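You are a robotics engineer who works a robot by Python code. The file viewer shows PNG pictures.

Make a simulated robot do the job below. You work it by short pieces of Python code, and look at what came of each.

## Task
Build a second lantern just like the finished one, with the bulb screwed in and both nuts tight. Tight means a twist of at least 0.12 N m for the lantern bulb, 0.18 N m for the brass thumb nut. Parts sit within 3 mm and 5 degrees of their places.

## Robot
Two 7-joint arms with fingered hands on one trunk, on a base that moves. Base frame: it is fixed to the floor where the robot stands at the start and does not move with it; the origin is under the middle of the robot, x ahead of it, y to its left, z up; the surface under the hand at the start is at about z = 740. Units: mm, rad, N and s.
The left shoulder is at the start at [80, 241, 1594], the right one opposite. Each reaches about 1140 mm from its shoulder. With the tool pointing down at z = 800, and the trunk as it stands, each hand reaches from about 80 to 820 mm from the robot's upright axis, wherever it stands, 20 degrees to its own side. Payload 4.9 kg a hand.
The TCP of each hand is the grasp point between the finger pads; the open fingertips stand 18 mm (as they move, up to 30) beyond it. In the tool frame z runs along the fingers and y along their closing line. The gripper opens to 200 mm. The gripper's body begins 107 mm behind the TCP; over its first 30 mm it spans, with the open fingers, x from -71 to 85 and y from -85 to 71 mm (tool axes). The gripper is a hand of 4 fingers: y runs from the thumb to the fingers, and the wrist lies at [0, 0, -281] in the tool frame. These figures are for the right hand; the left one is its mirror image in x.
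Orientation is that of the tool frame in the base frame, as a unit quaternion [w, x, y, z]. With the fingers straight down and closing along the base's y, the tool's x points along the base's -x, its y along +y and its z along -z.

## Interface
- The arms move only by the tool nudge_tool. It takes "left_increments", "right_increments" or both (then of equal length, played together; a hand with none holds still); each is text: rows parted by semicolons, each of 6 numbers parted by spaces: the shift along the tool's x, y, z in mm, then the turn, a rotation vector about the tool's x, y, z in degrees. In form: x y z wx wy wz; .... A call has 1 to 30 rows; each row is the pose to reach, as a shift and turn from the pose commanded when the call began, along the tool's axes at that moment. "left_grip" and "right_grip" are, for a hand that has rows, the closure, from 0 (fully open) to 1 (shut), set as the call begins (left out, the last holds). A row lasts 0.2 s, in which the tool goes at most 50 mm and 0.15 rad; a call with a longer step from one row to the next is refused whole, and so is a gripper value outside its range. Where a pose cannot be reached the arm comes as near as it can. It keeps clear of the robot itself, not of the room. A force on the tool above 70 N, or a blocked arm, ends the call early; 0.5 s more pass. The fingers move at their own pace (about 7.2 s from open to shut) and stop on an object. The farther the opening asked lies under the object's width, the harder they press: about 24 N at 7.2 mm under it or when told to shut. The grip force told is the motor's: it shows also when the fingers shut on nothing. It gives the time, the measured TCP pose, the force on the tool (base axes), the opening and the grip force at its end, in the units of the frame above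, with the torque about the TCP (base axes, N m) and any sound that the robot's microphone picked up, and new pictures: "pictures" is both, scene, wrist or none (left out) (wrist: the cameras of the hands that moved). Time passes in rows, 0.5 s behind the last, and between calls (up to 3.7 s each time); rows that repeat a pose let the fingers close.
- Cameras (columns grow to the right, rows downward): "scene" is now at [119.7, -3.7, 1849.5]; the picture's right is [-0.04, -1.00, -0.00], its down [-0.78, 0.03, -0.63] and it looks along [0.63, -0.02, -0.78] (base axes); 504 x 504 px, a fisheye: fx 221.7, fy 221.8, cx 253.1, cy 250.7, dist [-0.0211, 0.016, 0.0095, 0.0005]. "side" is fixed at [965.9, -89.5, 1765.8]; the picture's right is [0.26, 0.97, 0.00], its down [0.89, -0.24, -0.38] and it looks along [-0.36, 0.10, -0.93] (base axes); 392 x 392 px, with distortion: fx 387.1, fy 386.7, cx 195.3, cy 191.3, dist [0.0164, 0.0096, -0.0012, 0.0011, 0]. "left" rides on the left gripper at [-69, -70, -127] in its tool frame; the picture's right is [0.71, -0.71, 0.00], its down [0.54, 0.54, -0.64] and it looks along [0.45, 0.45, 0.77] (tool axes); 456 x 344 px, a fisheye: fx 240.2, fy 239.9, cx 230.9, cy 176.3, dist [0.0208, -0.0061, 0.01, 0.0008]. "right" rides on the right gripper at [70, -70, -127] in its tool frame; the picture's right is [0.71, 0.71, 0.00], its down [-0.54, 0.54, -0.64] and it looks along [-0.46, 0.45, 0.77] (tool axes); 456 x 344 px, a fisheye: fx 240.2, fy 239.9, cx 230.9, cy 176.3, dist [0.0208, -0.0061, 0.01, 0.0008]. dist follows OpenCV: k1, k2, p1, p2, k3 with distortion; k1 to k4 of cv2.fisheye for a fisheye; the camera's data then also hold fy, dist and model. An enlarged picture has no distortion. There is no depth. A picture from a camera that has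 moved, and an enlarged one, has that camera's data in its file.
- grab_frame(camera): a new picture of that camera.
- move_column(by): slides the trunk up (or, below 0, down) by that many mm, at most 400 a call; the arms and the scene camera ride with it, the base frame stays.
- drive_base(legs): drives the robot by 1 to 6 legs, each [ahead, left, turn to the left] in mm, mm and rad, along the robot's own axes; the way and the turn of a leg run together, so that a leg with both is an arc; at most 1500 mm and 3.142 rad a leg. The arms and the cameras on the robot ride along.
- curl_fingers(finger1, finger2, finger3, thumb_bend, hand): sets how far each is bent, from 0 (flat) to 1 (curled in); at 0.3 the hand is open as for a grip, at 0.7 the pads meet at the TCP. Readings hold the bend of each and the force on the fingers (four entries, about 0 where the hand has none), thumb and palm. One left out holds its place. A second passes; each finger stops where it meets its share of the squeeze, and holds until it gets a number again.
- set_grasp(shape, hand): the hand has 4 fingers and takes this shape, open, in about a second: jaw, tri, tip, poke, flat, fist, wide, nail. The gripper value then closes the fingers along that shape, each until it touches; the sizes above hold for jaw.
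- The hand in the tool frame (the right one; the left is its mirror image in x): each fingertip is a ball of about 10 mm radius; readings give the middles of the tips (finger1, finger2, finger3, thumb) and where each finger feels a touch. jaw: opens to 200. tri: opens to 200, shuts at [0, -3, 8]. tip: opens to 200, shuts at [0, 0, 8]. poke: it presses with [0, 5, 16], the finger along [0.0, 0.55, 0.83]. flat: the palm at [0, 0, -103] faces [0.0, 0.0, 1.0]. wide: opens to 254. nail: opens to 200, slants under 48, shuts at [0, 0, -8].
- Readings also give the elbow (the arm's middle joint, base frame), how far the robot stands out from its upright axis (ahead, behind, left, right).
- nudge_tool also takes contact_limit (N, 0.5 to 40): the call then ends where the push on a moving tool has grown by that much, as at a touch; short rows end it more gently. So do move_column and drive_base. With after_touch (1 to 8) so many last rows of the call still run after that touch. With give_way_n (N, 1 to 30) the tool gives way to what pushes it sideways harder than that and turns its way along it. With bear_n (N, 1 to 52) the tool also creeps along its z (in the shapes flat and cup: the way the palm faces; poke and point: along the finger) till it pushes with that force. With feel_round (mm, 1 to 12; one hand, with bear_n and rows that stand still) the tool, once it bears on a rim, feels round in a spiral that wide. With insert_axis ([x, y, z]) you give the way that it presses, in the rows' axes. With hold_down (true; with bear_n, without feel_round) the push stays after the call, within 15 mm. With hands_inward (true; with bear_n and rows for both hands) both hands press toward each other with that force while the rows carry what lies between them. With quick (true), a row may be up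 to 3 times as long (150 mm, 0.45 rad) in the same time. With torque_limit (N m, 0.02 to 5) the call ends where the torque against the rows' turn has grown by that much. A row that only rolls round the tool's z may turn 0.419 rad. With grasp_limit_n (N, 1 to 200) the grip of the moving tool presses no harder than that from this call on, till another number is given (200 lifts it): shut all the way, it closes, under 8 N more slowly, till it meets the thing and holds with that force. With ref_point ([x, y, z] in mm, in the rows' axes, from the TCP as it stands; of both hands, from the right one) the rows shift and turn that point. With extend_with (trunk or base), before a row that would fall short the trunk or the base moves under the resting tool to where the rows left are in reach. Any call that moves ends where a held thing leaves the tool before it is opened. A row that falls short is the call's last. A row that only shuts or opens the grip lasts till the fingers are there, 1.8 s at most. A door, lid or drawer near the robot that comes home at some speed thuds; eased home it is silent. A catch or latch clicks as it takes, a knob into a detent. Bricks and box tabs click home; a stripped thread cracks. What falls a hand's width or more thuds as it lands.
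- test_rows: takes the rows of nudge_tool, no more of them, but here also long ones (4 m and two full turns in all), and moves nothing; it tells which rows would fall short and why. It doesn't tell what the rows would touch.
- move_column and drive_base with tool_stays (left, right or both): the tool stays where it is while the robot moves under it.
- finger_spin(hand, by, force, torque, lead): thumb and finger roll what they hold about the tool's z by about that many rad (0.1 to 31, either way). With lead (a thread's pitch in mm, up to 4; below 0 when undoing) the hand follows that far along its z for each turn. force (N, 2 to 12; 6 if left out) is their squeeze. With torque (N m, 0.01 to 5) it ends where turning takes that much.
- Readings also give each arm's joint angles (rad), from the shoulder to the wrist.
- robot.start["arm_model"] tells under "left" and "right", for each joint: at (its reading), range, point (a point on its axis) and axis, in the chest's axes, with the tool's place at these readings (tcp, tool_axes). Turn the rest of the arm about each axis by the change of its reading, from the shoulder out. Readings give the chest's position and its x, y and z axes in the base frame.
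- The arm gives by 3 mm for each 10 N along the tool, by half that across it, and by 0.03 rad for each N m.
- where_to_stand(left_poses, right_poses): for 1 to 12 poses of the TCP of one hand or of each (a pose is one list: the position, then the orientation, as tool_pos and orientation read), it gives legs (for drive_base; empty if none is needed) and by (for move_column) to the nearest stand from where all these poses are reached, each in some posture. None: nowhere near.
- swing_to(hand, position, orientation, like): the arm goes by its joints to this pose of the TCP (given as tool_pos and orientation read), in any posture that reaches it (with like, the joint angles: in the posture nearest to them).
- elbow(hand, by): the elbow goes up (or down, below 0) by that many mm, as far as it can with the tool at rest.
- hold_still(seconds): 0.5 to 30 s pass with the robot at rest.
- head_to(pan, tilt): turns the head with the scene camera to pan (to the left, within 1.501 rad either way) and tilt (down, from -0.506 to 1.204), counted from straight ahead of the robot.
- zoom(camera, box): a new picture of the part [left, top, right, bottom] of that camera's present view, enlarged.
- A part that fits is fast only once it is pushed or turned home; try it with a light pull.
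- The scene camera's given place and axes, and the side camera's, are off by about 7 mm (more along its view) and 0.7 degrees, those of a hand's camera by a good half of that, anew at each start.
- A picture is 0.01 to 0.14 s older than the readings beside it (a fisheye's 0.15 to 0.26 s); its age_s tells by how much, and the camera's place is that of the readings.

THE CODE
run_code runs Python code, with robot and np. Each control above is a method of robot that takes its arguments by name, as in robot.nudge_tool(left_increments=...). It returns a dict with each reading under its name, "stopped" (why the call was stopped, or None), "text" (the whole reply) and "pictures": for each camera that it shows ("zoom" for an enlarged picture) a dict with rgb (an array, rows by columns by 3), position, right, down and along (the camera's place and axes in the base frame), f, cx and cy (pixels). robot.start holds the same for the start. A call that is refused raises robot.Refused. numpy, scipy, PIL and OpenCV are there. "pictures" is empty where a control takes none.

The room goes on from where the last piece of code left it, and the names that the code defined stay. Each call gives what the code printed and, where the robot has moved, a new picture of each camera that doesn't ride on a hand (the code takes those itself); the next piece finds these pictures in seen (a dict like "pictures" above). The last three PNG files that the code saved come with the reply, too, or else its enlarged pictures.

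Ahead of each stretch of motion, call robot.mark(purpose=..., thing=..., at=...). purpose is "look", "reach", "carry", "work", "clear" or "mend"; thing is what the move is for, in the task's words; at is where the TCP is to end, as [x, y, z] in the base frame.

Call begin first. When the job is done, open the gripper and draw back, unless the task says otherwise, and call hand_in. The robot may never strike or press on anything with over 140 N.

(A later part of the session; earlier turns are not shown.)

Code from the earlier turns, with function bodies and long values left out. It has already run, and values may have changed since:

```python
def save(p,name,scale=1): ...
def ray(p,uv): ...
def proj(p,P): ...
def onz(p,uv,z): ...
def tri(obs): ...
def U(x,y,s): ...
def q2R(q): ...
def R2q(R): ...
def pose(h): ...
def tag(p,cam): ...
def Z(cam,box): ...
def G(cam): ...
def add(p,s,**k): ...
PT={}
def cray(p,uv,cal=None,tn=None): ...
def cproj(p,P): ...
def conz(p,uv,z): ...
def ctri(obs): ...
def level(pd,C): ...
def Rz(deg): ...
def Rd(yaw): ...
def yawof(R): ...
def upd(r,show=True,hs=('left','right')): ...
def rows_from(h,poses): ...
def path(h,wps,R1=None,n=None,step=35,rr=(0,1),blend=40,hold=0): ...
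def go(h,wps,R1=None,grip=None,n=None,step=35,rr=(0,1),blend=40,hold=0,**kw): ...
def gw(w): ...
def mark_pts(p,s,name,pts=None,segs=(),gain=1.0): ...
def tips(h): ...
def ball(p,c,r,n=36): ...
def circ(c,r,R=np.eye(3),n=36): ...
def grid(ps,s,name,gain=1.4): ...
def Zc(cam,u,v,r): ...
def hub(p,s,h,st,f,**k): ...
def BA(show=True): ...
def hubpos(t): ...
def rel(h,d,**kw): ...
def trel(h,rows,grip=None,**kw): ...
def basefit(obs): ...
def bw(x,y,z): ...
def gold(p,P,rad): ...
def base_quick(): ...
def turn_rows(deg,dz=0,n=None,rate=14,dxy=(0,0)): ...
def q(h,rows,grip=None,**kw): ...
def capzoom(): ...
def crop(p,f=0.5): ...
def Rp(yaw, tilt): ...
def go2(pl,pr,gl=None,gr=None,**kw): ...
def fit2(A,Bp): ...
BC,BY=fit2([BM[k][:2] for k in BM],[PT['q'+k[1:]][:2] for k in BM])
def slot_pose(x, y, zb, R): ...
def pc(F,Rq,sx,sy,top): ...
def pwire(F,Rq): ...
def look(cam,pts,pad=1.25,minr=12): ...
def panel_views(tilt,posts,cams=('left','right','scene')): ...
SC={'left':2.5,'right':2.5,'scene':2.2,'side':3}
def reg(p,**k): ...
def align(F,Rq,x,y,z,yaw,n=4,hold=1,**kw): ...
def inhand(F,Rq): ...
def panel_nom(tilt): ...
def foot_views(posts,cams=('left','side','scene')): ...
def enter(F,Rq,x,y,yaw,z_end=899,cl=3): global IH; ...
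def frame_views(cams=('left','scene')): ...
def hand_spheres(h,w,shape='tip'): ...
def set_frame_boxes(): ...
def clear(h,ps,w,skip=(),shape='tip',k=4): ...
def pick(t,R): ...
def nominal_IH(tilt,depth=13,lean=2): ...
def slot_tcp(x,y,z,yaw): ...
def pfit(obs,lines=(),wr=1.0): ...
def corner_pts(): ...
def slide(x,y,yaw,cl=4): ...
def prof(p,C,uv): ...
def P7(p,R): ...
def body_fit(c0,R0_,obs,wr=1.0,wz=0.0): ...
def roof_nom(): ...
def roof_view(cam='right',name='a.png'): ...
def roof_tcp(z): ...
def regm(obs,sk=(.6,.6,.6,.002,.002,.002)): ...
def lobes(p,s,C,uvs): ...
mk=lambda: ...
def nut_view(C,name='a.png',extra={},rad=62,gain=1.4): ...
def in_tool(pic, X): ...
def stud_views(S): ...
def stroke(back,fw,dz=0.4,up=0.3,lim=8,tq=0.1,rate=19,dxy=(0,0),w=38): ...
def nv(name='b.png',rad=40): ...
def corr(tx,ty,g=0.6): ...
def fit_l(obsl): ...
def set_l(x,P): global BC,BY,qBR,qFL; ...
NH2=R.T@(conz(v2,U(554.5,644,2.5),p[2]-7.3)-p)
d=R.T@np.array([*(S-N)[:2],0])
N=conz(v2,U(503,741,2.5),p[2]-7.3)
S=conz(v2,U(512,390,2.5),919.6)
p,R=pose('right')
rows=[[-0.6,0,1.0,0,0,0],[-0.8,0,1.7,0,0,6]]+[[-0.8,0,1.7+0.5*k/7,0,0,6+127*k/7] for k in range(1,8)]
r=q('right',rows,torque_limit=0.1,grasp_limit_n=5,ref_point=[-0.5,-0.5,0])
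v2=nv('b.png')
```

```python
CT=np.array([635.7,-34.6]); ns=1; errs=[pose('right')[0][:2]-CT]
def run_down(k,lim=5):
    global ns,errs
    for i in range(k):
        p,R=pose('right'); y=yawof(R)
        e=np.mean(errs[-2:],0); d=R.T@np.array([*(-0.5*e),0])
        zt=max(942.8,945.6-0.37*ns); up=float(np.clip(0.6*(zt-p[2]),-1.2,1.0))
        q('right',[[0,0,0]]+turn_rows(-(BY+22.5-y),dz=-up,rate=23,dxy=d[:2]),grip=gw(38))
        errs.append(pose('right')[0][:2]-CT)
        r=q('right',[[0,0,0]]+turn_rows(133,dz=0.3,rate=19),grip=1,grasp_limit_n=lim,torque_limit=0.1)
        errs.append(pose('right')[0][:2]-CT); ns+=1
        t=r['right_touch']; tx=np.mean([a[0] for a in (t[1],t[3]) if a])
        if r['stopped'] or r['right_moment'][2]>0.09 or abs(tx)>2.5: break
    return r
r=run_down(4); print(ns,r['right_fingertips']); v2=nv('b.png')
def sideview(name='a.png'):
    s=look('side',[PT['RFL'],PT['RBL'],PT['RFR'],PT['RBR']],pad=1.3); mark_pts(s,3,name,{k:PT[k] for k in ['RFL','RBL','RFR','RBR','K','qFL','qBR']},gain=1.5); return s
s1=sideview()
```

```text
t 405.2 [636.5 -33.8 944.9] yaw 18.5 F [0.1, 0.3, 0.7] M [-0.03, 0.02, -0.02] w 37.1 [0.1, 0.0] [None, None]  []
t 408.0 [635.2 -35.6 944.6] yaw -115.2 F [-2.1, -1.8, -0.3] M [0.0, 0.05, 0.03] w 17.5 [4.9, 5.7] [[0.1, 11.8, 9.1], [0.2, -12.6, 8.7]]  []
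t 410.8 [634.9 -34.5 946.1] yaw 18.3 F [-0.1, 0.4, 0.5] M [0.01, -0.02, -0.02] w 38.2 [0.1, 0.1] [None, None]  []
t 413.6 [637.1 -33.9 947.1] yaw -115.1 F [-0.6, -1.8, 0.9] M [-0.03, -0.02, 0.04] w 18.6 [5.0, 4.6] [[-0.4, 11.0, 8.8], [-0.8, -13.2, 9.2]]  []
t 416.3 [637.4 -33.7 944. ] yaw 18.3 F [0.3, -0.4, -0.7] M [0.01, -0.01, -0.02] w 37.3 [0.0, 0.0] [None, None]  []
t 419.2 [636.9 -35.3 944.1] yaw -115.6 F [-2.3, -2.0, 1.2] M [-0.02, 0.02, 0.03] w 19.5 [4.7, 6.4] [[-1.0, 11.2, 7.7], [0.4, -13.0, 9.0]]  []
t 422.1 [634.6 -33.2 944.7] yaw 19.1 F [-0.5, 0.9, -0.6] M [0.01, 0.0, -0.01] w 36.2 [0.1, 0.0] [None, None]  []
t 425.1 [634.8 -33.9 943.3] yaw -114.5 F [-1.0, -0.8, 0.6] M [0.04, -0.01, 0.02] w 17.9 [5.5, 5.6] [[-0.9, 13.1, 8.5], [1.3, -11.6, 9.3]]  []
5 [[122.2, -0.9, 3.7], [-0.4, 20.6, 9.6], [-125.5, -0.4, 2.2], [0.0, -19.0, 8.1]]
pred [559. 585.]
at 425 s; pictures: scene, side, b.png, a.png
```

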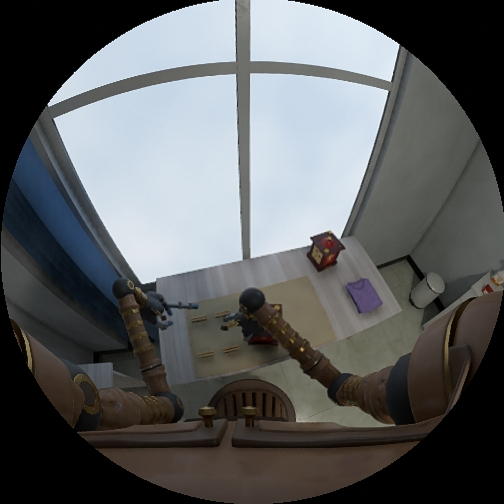

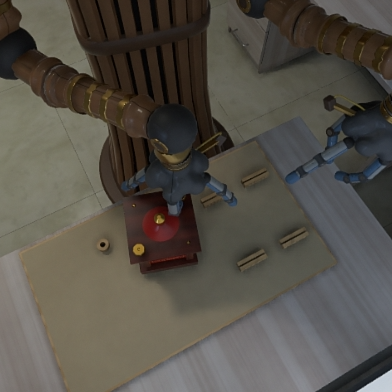

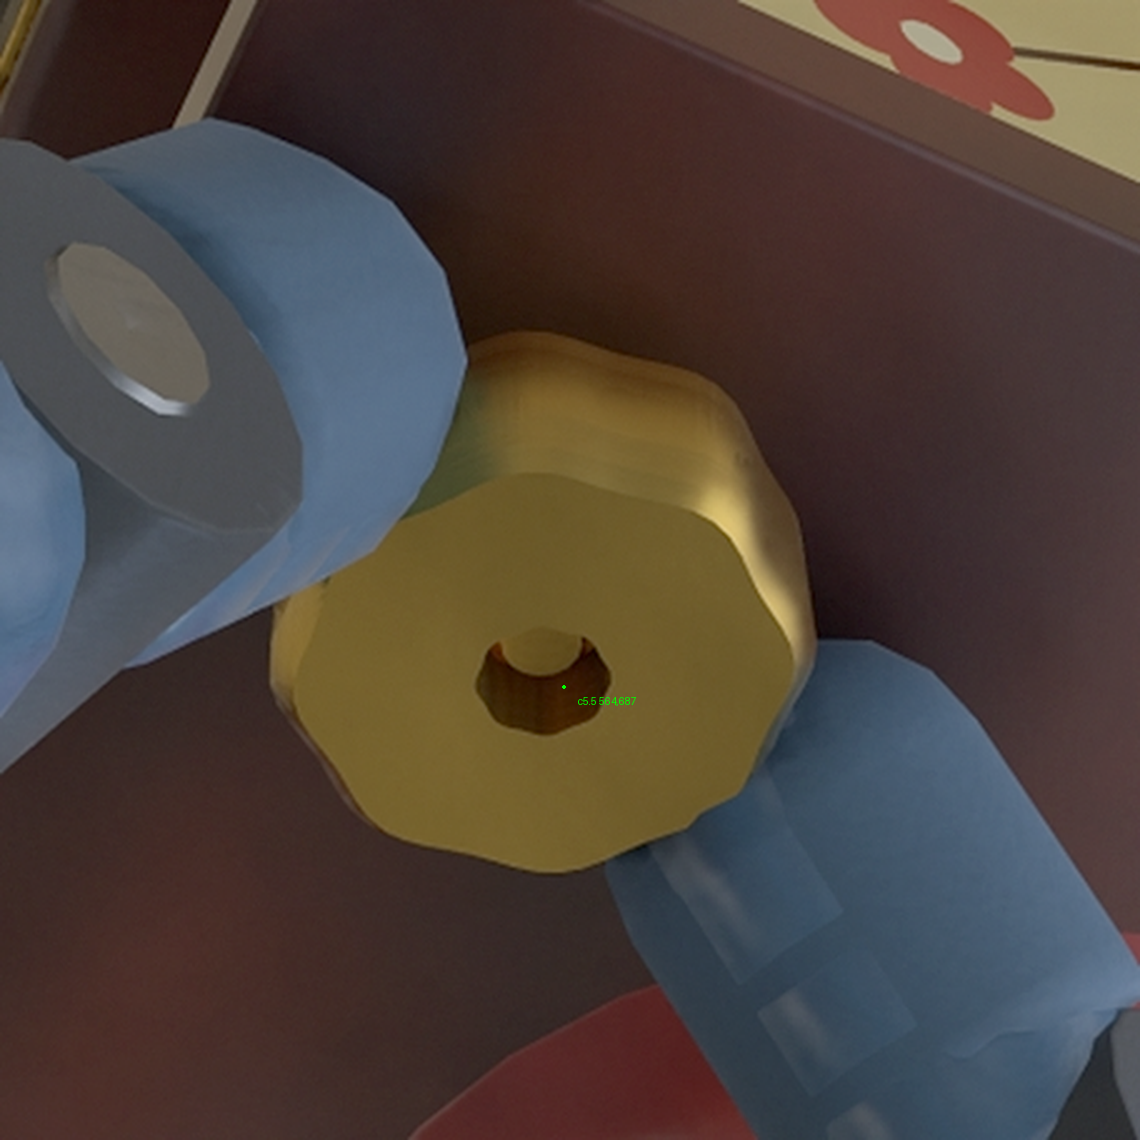

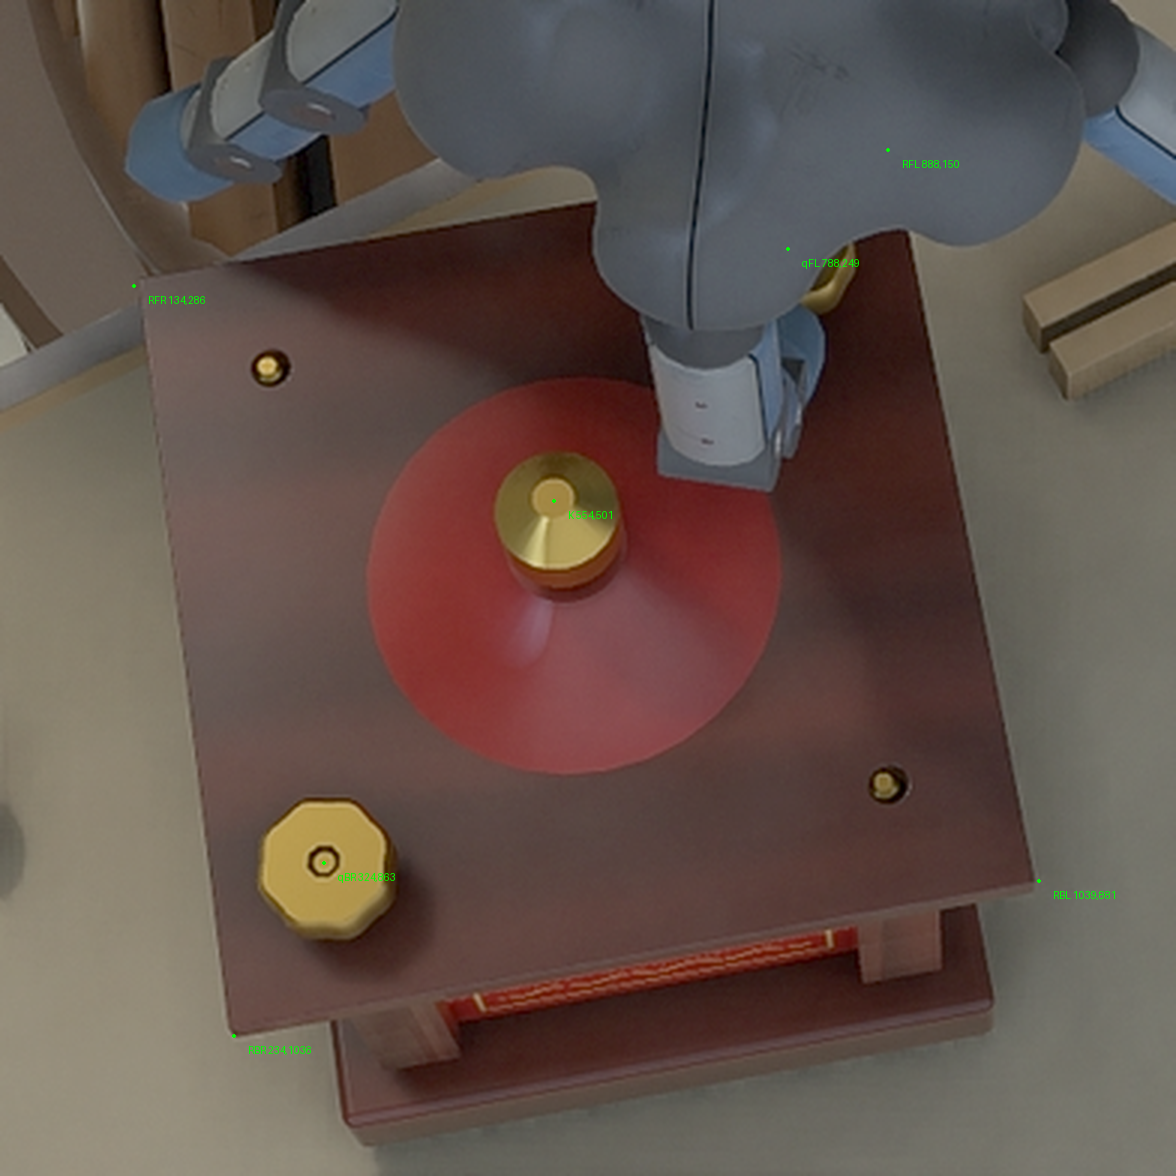

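```python
CT=np.array([635.3,-34.9]); errs=[pose('right')[0][:2]-CT]
r=run_down(5); print(ns,r['right_fingertips']); v2=nv('b.png'); s1=sideview()
```

```text
t 428.0 [635.8 -35.4 942.8] yaw 18.1 F [-1.9, 0.8, -0.9] M [0.03, 0.0, -0.02] w 39.6 [0.0, 0.0] [None, None]  []
t 431.1 [635.5 -33.4 944.5] yaw -115.3 F [-0.5, 2.6, -0.4] M [0.0, 0.02, 0.02] w 20.4 [4.3, 4.9] [[-0.8, 12.1, 8.0], [0.8, -11.8, 7.8]]  []
t 433.8 [634.9 -34.6 942.7] yaw 18.4 F [0.0, -0.8, -0.3] M [0.01, 0.01, -0.01] w 37.0 [0.0, 0.0] [None, None]  []
t 436.8 [635.2 -34.6 942.2] yaw -114.9 F [0.6, 1.9, 0.3] M [-0.01, -0.01, 0.07] w 20.1 [6.4, 4.9] [[-0.6, 13.6, 11.1], [2.5, -13.3, 8.3]]  []
t 439.5 [636.  -36.  942.3] yaw 18.4 F [0.2, 0.5, 0.5] M [-0.04, 0.02, 0.03] w 36.9 [0.1, 0.0] [None, None]  []
t 442.4 [635.2 -36.2 942.5] yaw -115.2 F [-1.0, 1.4, 1.1] M [0.06, 0.03, 0.04] w 19.1 [4.3, 5.1] [[-0.9, 13.3, 9.8], [1.5, -13.6, 8.6]]  []
t 445.2 [634.8 -36.1 942.6] yaw 18.2 F [0.0, 0.0, -0.1] M [0.02, 0.03, 0.03] w 37.8 [0.1, 0.0] [None, None]  []
t 448.1 [635.7 -33.5 942.2] yaw -115.2 F [-1.3, 1.6, 0.4] M [0.07, 0.01, 0.04] w 23.0 [4.1, 5.4] [[-2.1, 12.4, 7.7], [0.2, -13.0, 7.7]]  []
t 451.0 [634.4 -33.7 941.1] yaw 18.1 F [0.0, 1.0, -0.2] M [-0.02, 0.0, 0.02] w 38.2 [0.0, 0.0] [None, None]  []
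t 453.9 [634.6 -33.8 941.2] yaw -115.3 F [0.1, 0.5, 0.0] M [0.0, 0.01, 0.04] w 22.3 [3.8, 3.9] [[0.9, 12.5, 8.1], [-0.8, -12.2, 7.9]]  []
10 [[122.5, -0.1, 4.2], [0.5, 20.2, 7.8], [-121.7, 0.0, 4.7], [0.1, -20.0, 7.7]]
pred [568. 576.]
at 454 s; pictures: scene, side, b.png, a.png
```

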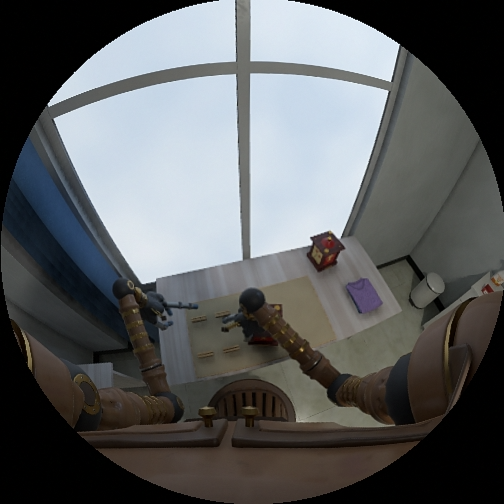

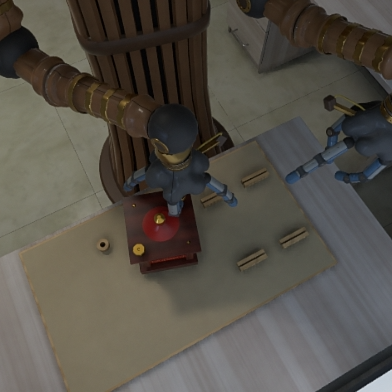

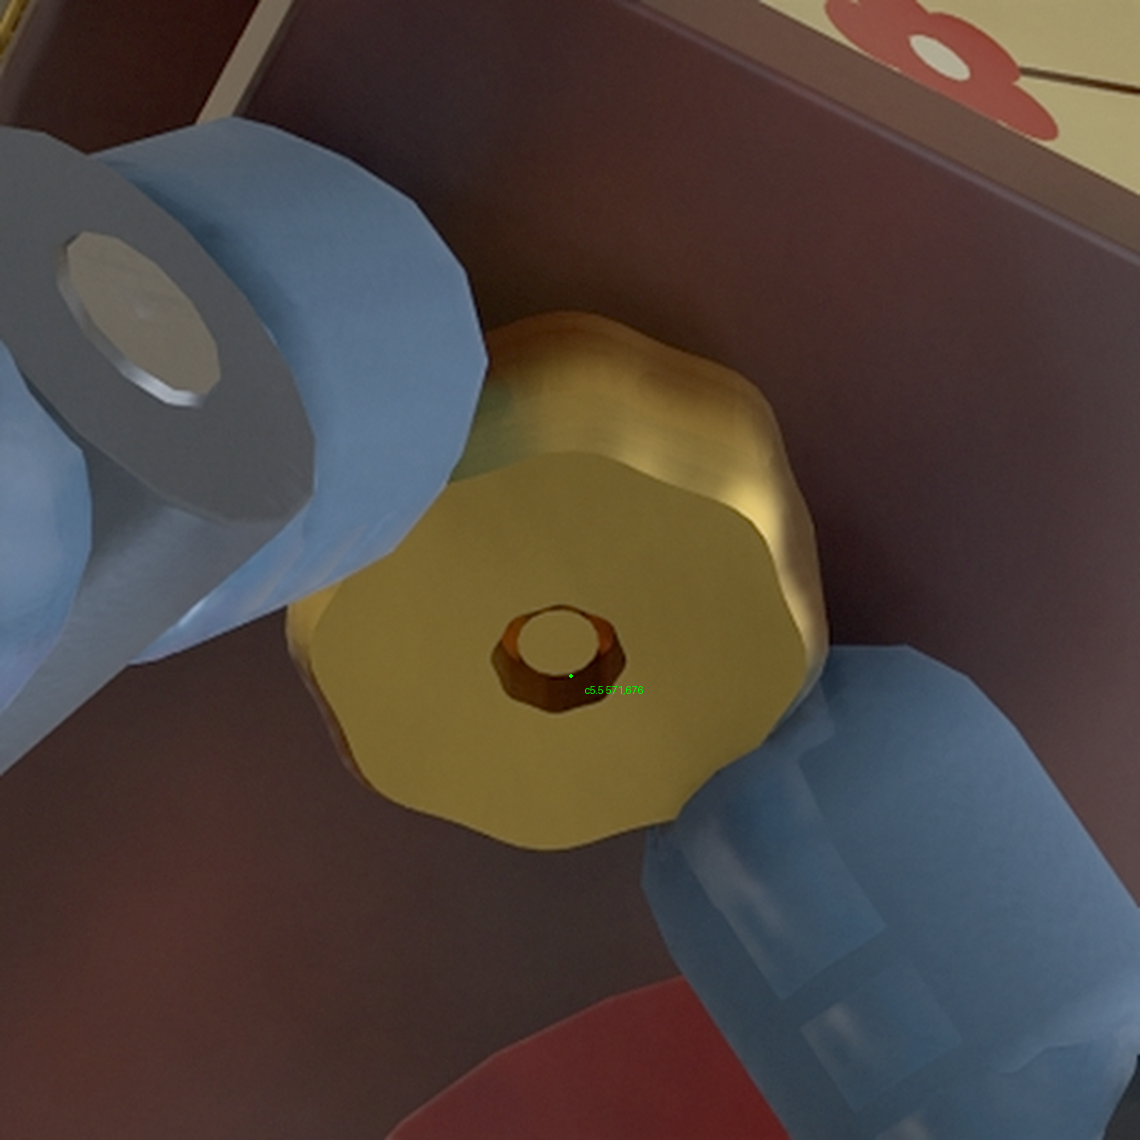

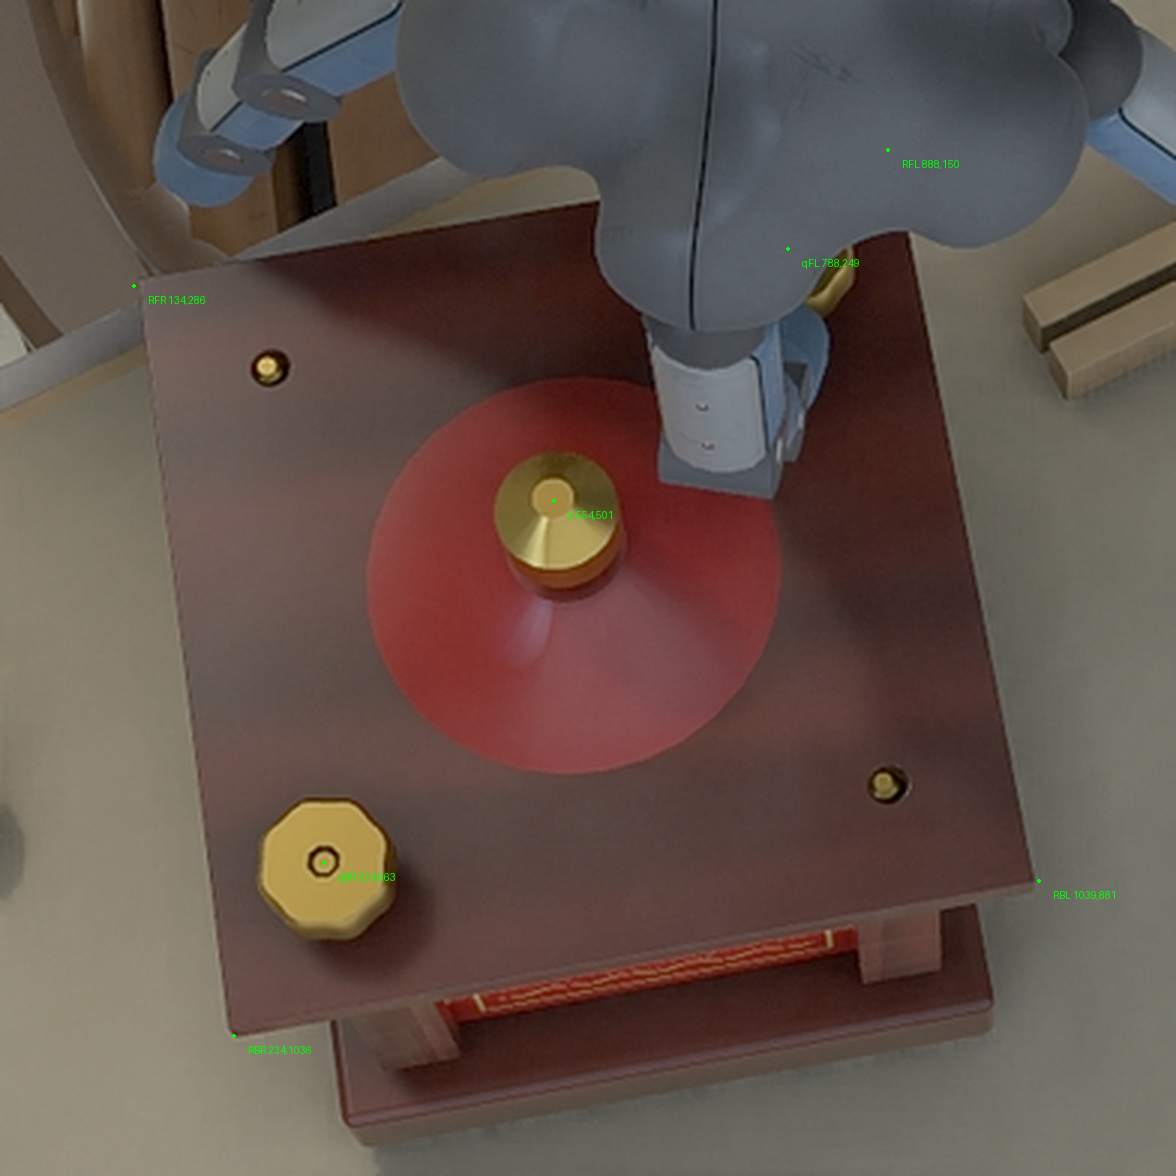

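```python
r=run_down(1); v2=nv('b.png')
if not r['stopped'] and r['right_moment'][2]<0.08:
    p,R=pose('right')
    r=stroke(BY+22.5-yawof(R),133,dz=0.2,up=float(np.clip(0.6*(942.5-p[2]),-1,1)),lim=5,tq=0.08,rate=14)
    v2=nv('c.png')
print(r['right_fingertips']); s1=sideview()
```

```text
t 456.7 [635.4 -33.8 942.7] yaw 18.3 F [-0.7, 0.0, -0.5] M [-0.02, -0.02, -0.05] w 38.5 [0.0, 0.0] [None, None]  []
t 459.6 [634.1 -35.  943.2] yaw -115.2 F [-0.6, 1.1, 0.6] M [0.0, 0.02, 0.0] w 19.9 [3.9, 4.9] [[0.3, 13.6, 7.9], [-1.4, -10.4, 8.1]]  []
pred [565. 577.]
t 462.3 [635.4 -35.  943. ] yaw 18.4 F [0.6, 0.3, -0.2] M [0.03, 0.01, -0.01] w 38.2 [0.1, 0.0] [None, None]  []
t 465.8 [634.3 -33.8 942.6] yaw -115.0 F [-0.7, 1.3, 0.5] M [0.02, 0.03, 0.11] w 18.1 [5.6, 6.6] [[1.2, 12.6, 8.3], [1.2, -12.3, 8.4]]  []
pred [566. 587.]
[[121.2, -0.9, 4.0], [1.4, 20.3, 9.8], [-121.3, 0.3, 4.4], [-0.1, -18.6, 8.5]]
at 466 s; pictures: scene, side, b.png, c.png, a.png
```

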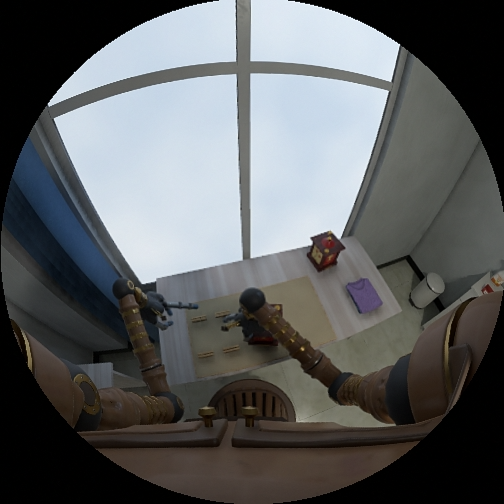

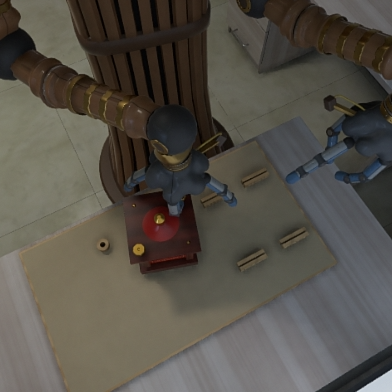

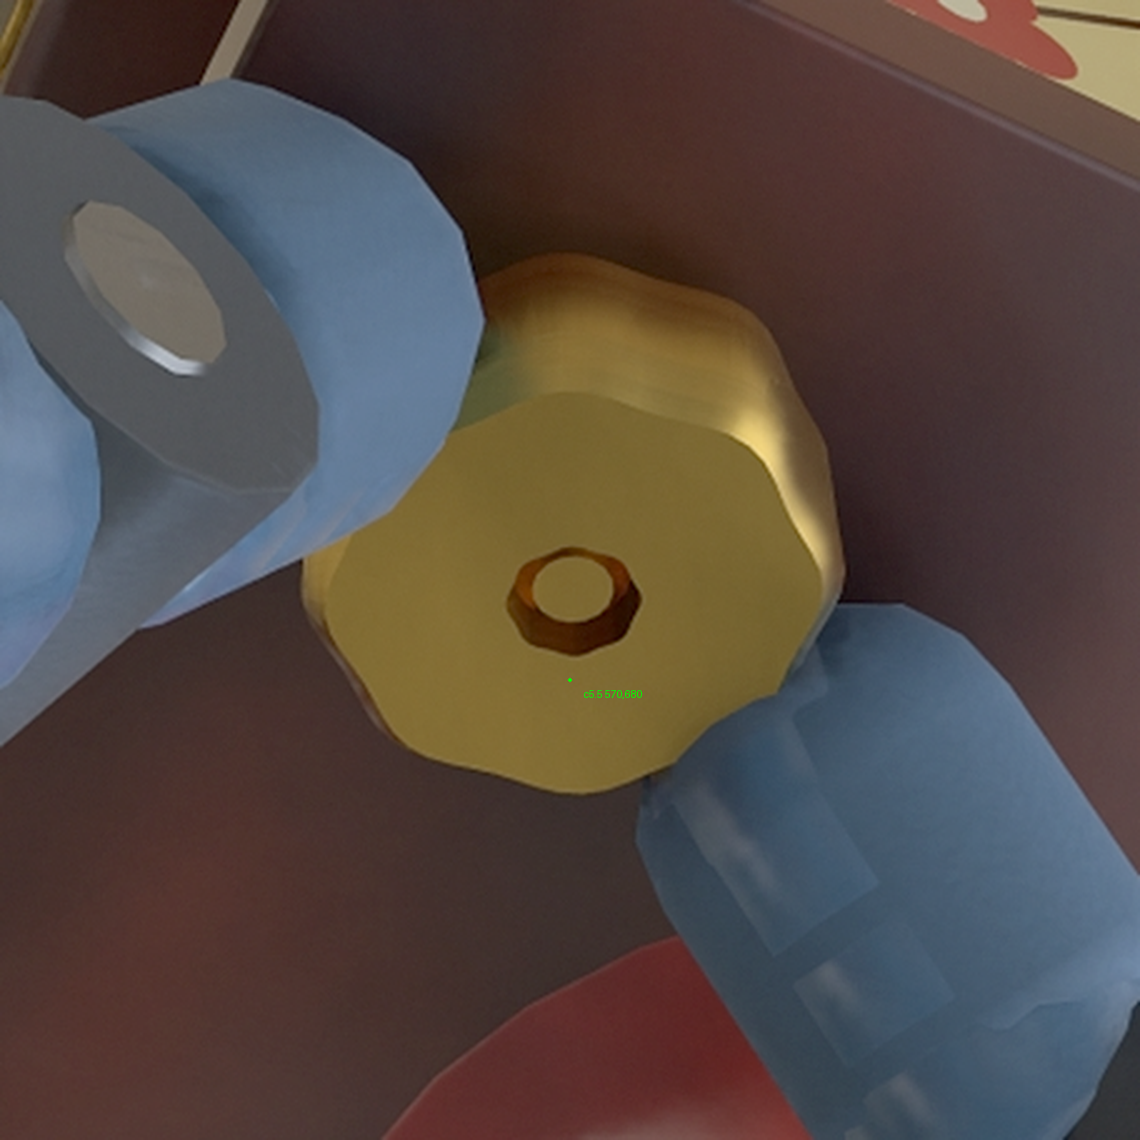

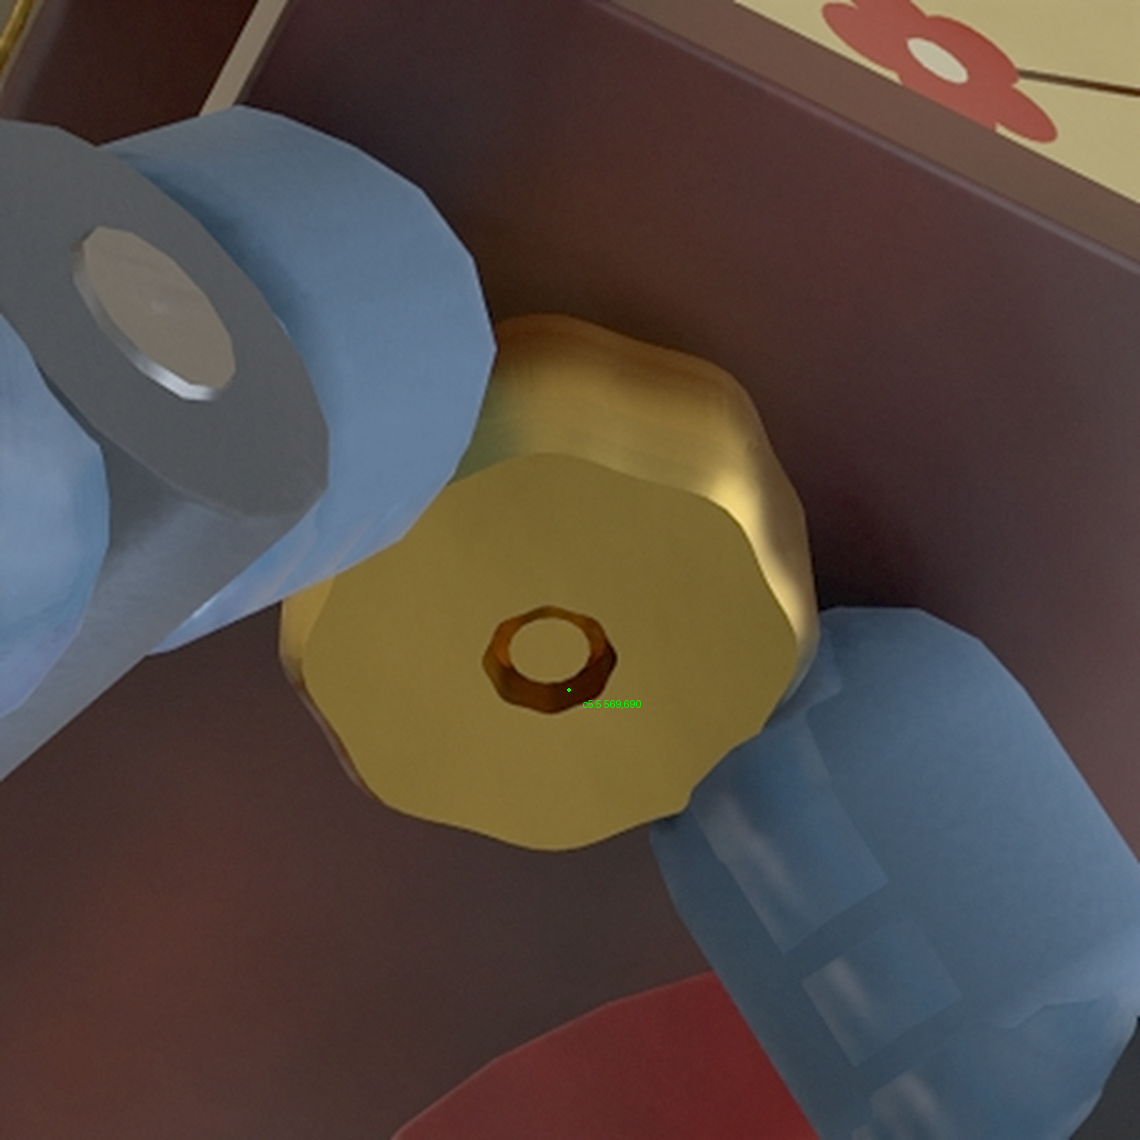

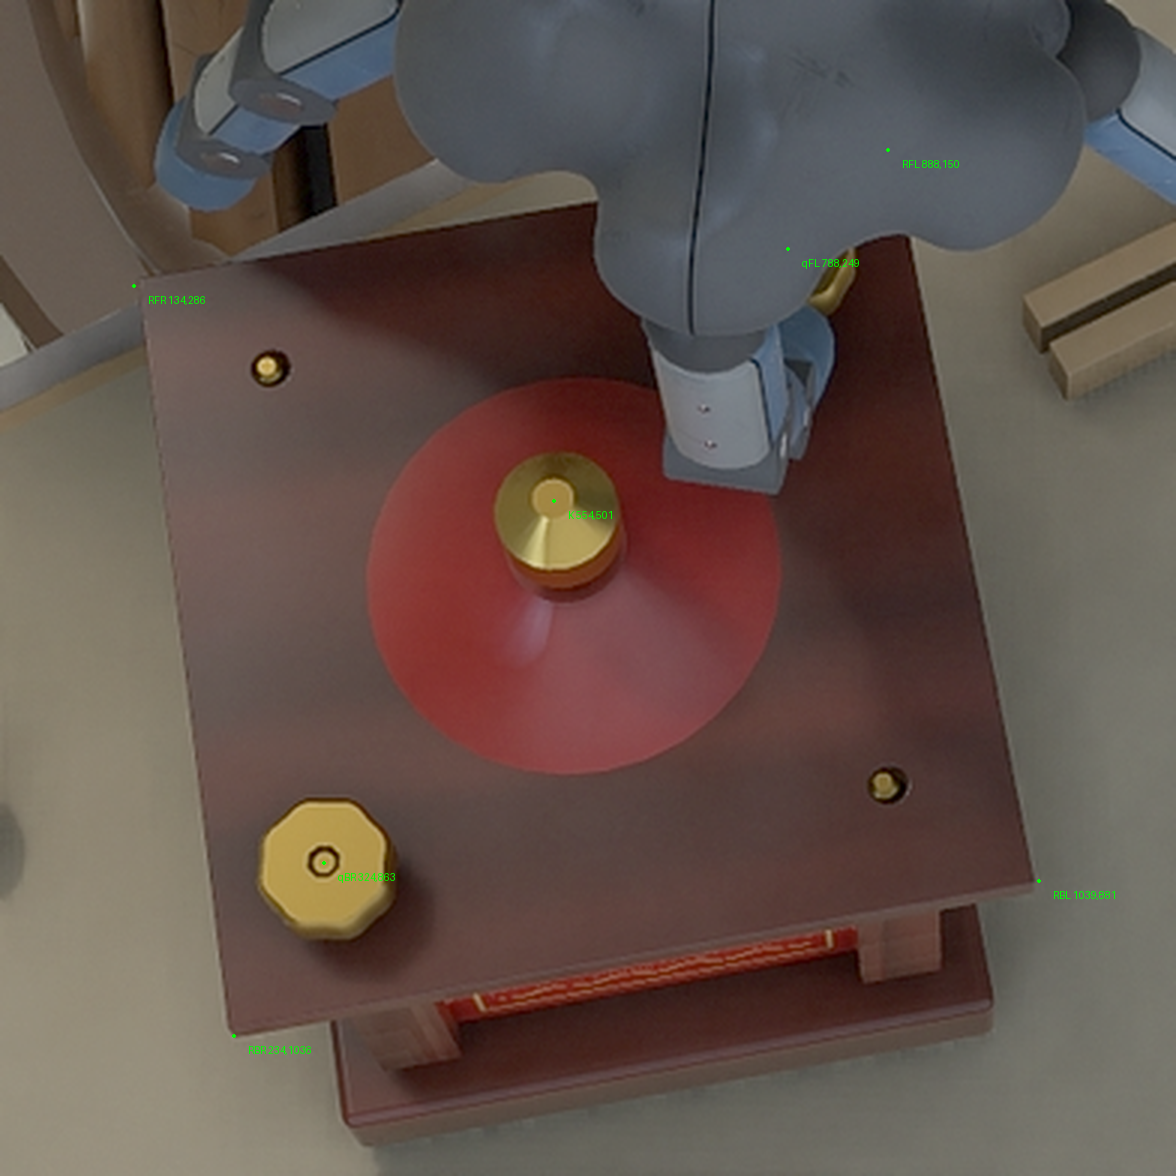

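```python
robot.mark(purpose='reach',thing='brass thumb nut',at=[635,-34.5,942])
r=q('right',[[0,0,0],[0,0,-3,0,0,-5],[0,0,-9,0,0,-13],[0,0,-16,0,0,-21],[0,0,-22,0,0,-29],[0,0,-25,0,0,-35]],grip=gw(38))
r=upd(robot.set_grasp(shape='jaw',hand='right'),hs=('right',))
r=q('right',[[0,0,0]]*22,grip=gw(44),grasp_limit_n=14)
print(r['right_fingertips']); v2=nv('b.png',rad=60)
```

```text
t 468.2 [635.5 -35.2 967. ] yaw -79.7 F [0.2, -0.9, 0.0] M [0.03, 0.01, -0.01] w 37.5 [0.1, 0.0] [None, None]  []
t 469.1 stopped: None
right [635.6 -35.5 967.4] yaw -80.02 z [    2.8     0.2 -1000. ] F [-0.2, -0.4, 0.4] M [0.0, 0.02, -0.01] w 191.1 gf 0.0 [0.1, 0.0, 0.0, 0.0, 0.0, 0.1]
t 476.5 [635.6 -35.5 967.4] yaw -80.0 F [0.4, 0.6, 0.0] M [0.0, 0.0, -0.05] w 44.6 [0.1, 0.1] [None, None]  []
[[32.4, -0.5, 8.3], [0.1, 32.3, 8.2], [-32.4, 0.1, 7.7], [0.0, -31.2, 8.0]]
pred [565. 586.]
at 477 s; pictures: scene, side, b.png
```

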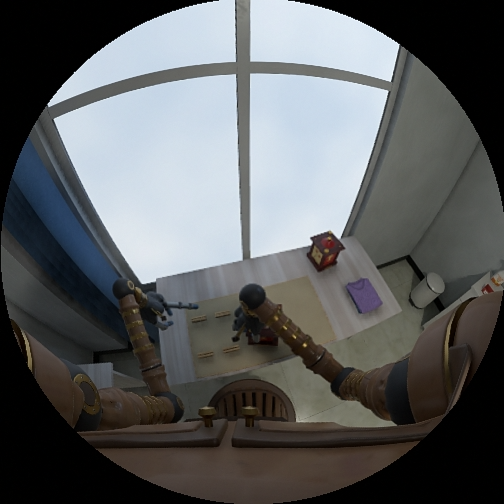

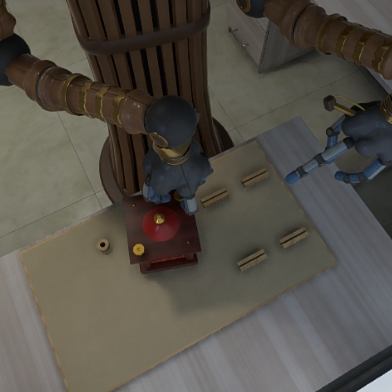

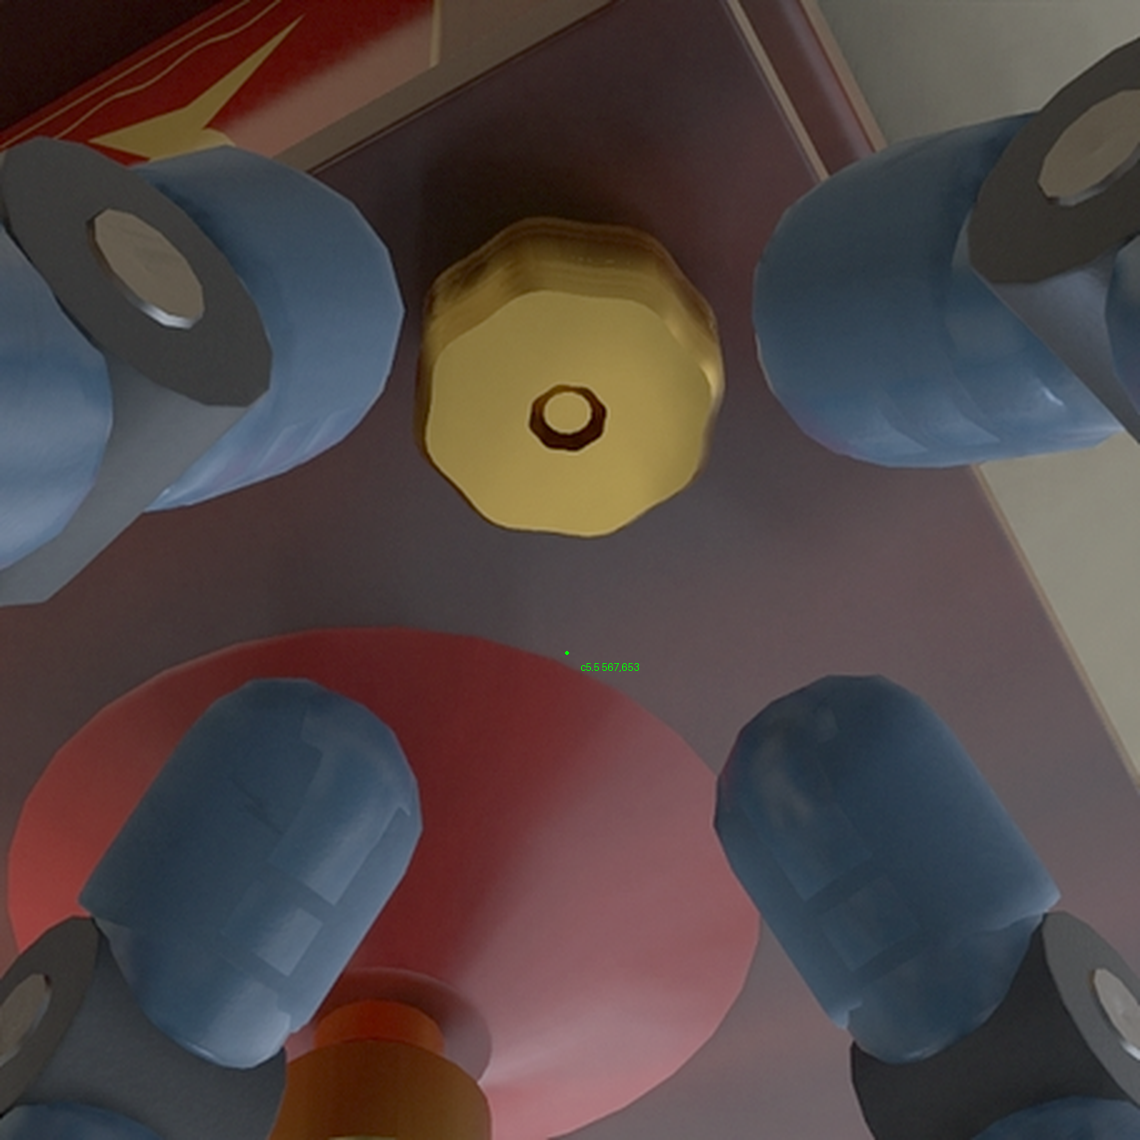

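```python
p,R=pose('right')
def nut_phase(v,c,verts,z=934.0):
    C=conz(v,U(*c,SC[v['cam']]),z); a=[np.degrees(np.arctan2(*(conz(v,U(*w,SC[v['cam']]),z)-C)[1::-1])) for w in verts]
    m=np.degrees(np.angle(np.mean(np.exp(8j*np.radians(a)))))/8; return C,round(m%45,1),np.round(np.mod(a,45),1)
print(nut_phase(v2,(568,417),[(534,291),(647,305),(709,381),(689,477),(596,536),(491,521),(425,441),(443,346)]))
N=conz(v2,U(568,417,2.5),933.8); d=R.T@np.array([*(N-p)[:2],0]); print(N,d)
d*=0.7; dz=p[2]-941.8
r=q('right',[[d[0],d[1],dz*f] for f in (.15,.4,.65,.85,.96,1)],grip=gw(38),contact_limit=3)
v2=nv('a.png',rad=50)
robot.mark(purpose='work',thing='brass thumb nut',at=list(pose('right')[0]))
r=q('right',[[0,0,0]]*2,grip=1,grasp_limit_n=14)
print(r['right_finger forces'],r['right_touch'],r['right_fingertips'],r['right_finger_force']); v2=nv('b.png',rad=50)
```

```text
(array([633.34, -33.17, 934.  ]), np.float64(23.3), array([23.6, 24.2, 26.4, 24.9, 22. , 23. , 20.8, 21.5]))
[633.44 -33.24 933.8 ] [ 2.6  -1.73 -0.01]
t 478.3 [633.7 -33.3 943.1] yaw -80.0 F [-0.5, -0.3, -0.6] M [0.03, -0.01, 0.01] w 36.7 [0.0, 0.0] [None, None]  []
pred [562. 587.]
t 480.0 [633.5 -33.7 942.9] yaw -79.9 F [-1.3, -1.9, -0.4] M [-0.07, 0.0, 0.07] w 18.3 [12.0, 14.7] [[-1.0, 14.5, 8.1], [0.2, -12.0, 9.0]]  []
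[11.1, 12.0, 13.0, 0.0, 14.7, 0.0] [[10.8, 2.2, 7.8], [-1.0, 14.5, 8.1], [-13.9, -0.7, 7.8], [0.2, -12.0, 9.0]] [[18.5, 0.0, 7.5], [1.2, 20.3, 7.7], [-21.2, 0.2, 8.0], [0.6, -16.9, 7.9]] 13.7
pred [572. 585.]
at 480 s; pictures: scene, side, a.png, b.png
```

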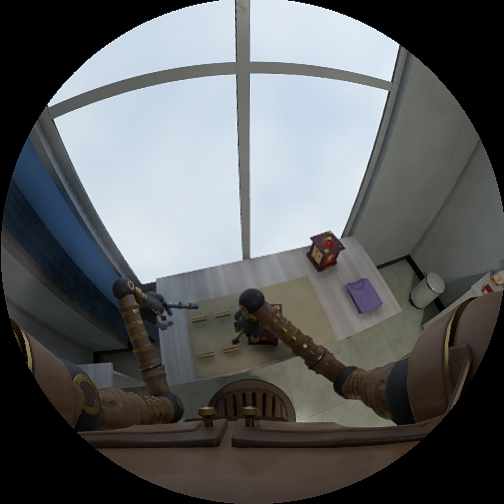

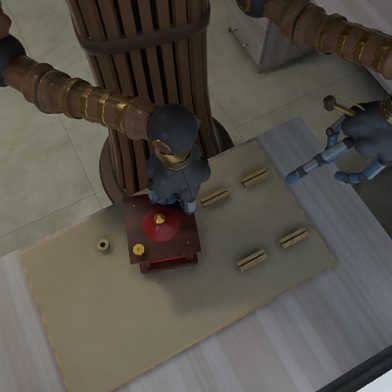

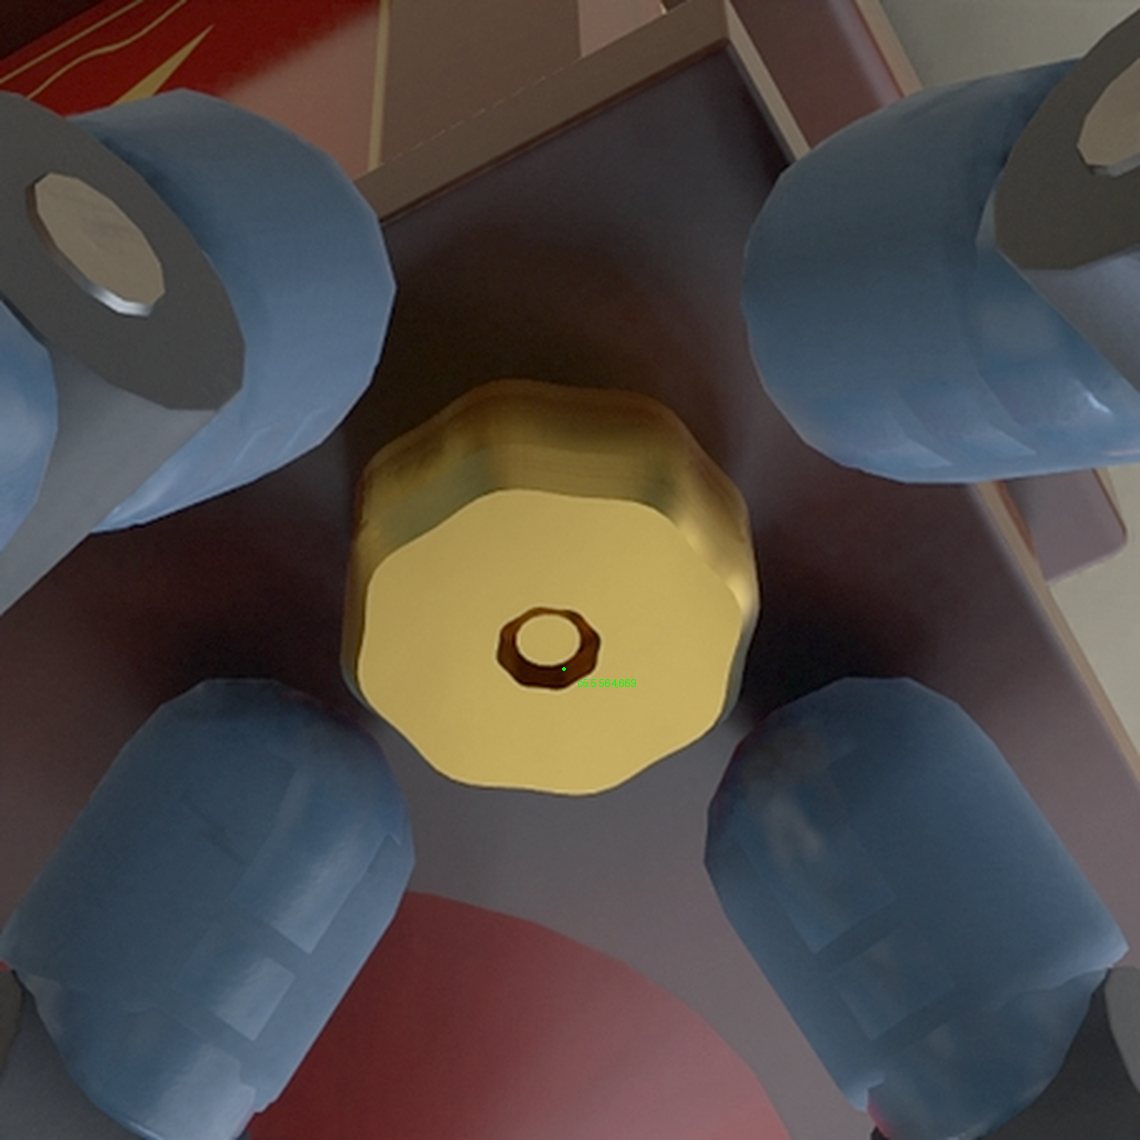

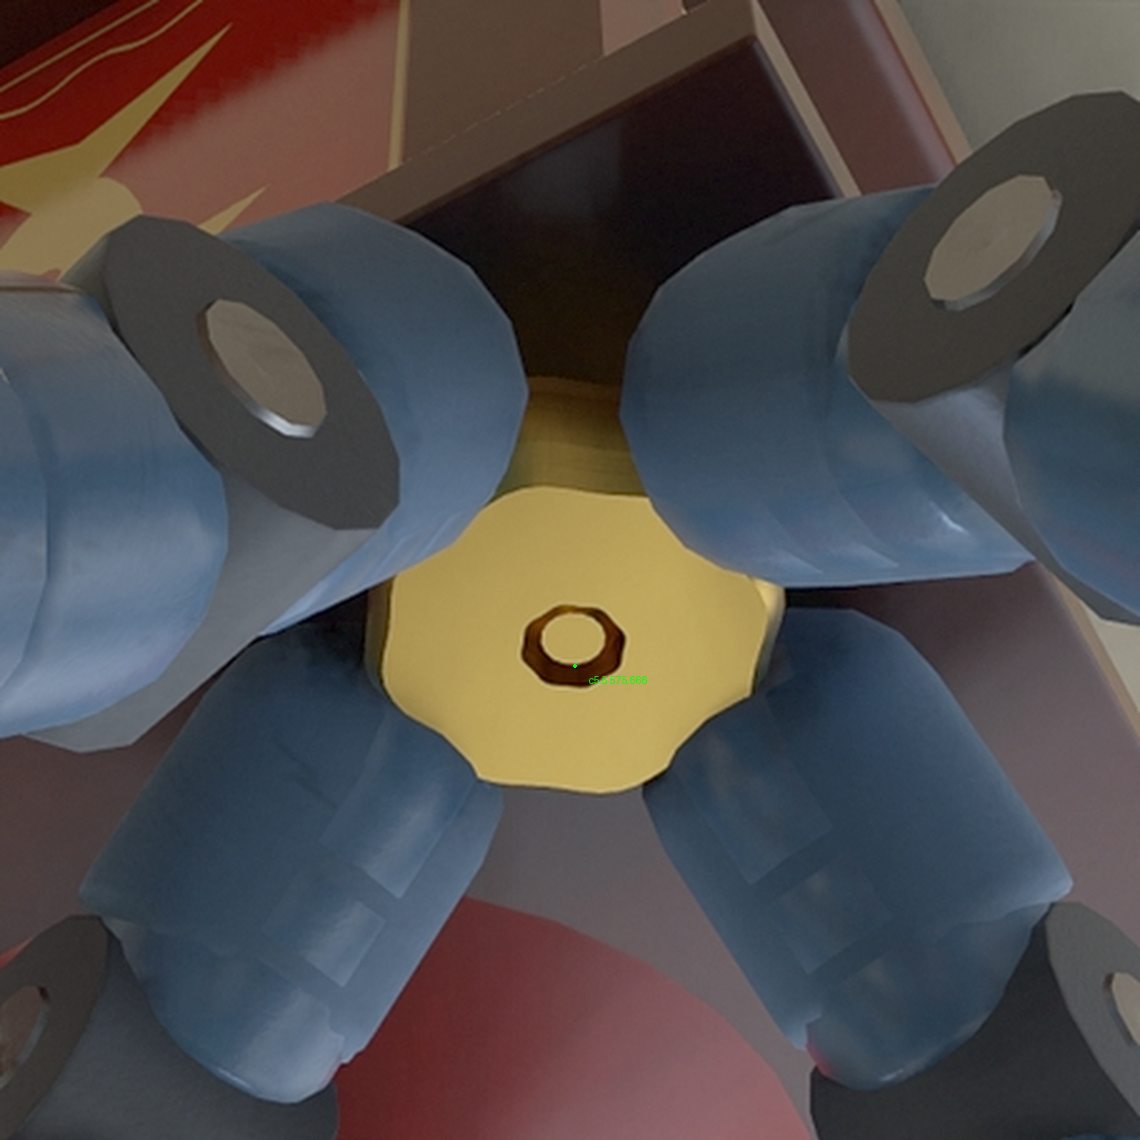

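```python
r=q('right',turn_rows(10,rate=2.5),torque_limit=0.2)
print(r['right_finger forces'],r['right_touch'],r['right_fingertips']); v3=nv('b.png',rad=50); s1=sideview()
```

```text
t 481.3 [633.4 -33.7 942.9] yaw -89.5 F [1.1, 0.2, 2.1] M [0.0, -0.02, 0.24] w 17.5 [16.1, 12.9] [[0.2, 15.2, 8.9], [-0.7, -12.2, 8.9]]  []
[12.9, 16.1, 14.0, 0.0, 12.9, 0.1] [[11.9, 0.8, 8.0], [0.2, 15.2, 8.9], [-14.0, 2.2, 8.5], [-0.7, -12.2, 8.9]] [[18.1, -2.3, 8.2], [2.5, 20.7, 8.4], [-20.6, 2.5, 7.9], [0.6, -16.9, 7.9]]
pred [568. 581.]
at 481 s; pictures: scene, side, b.png, a.png
```

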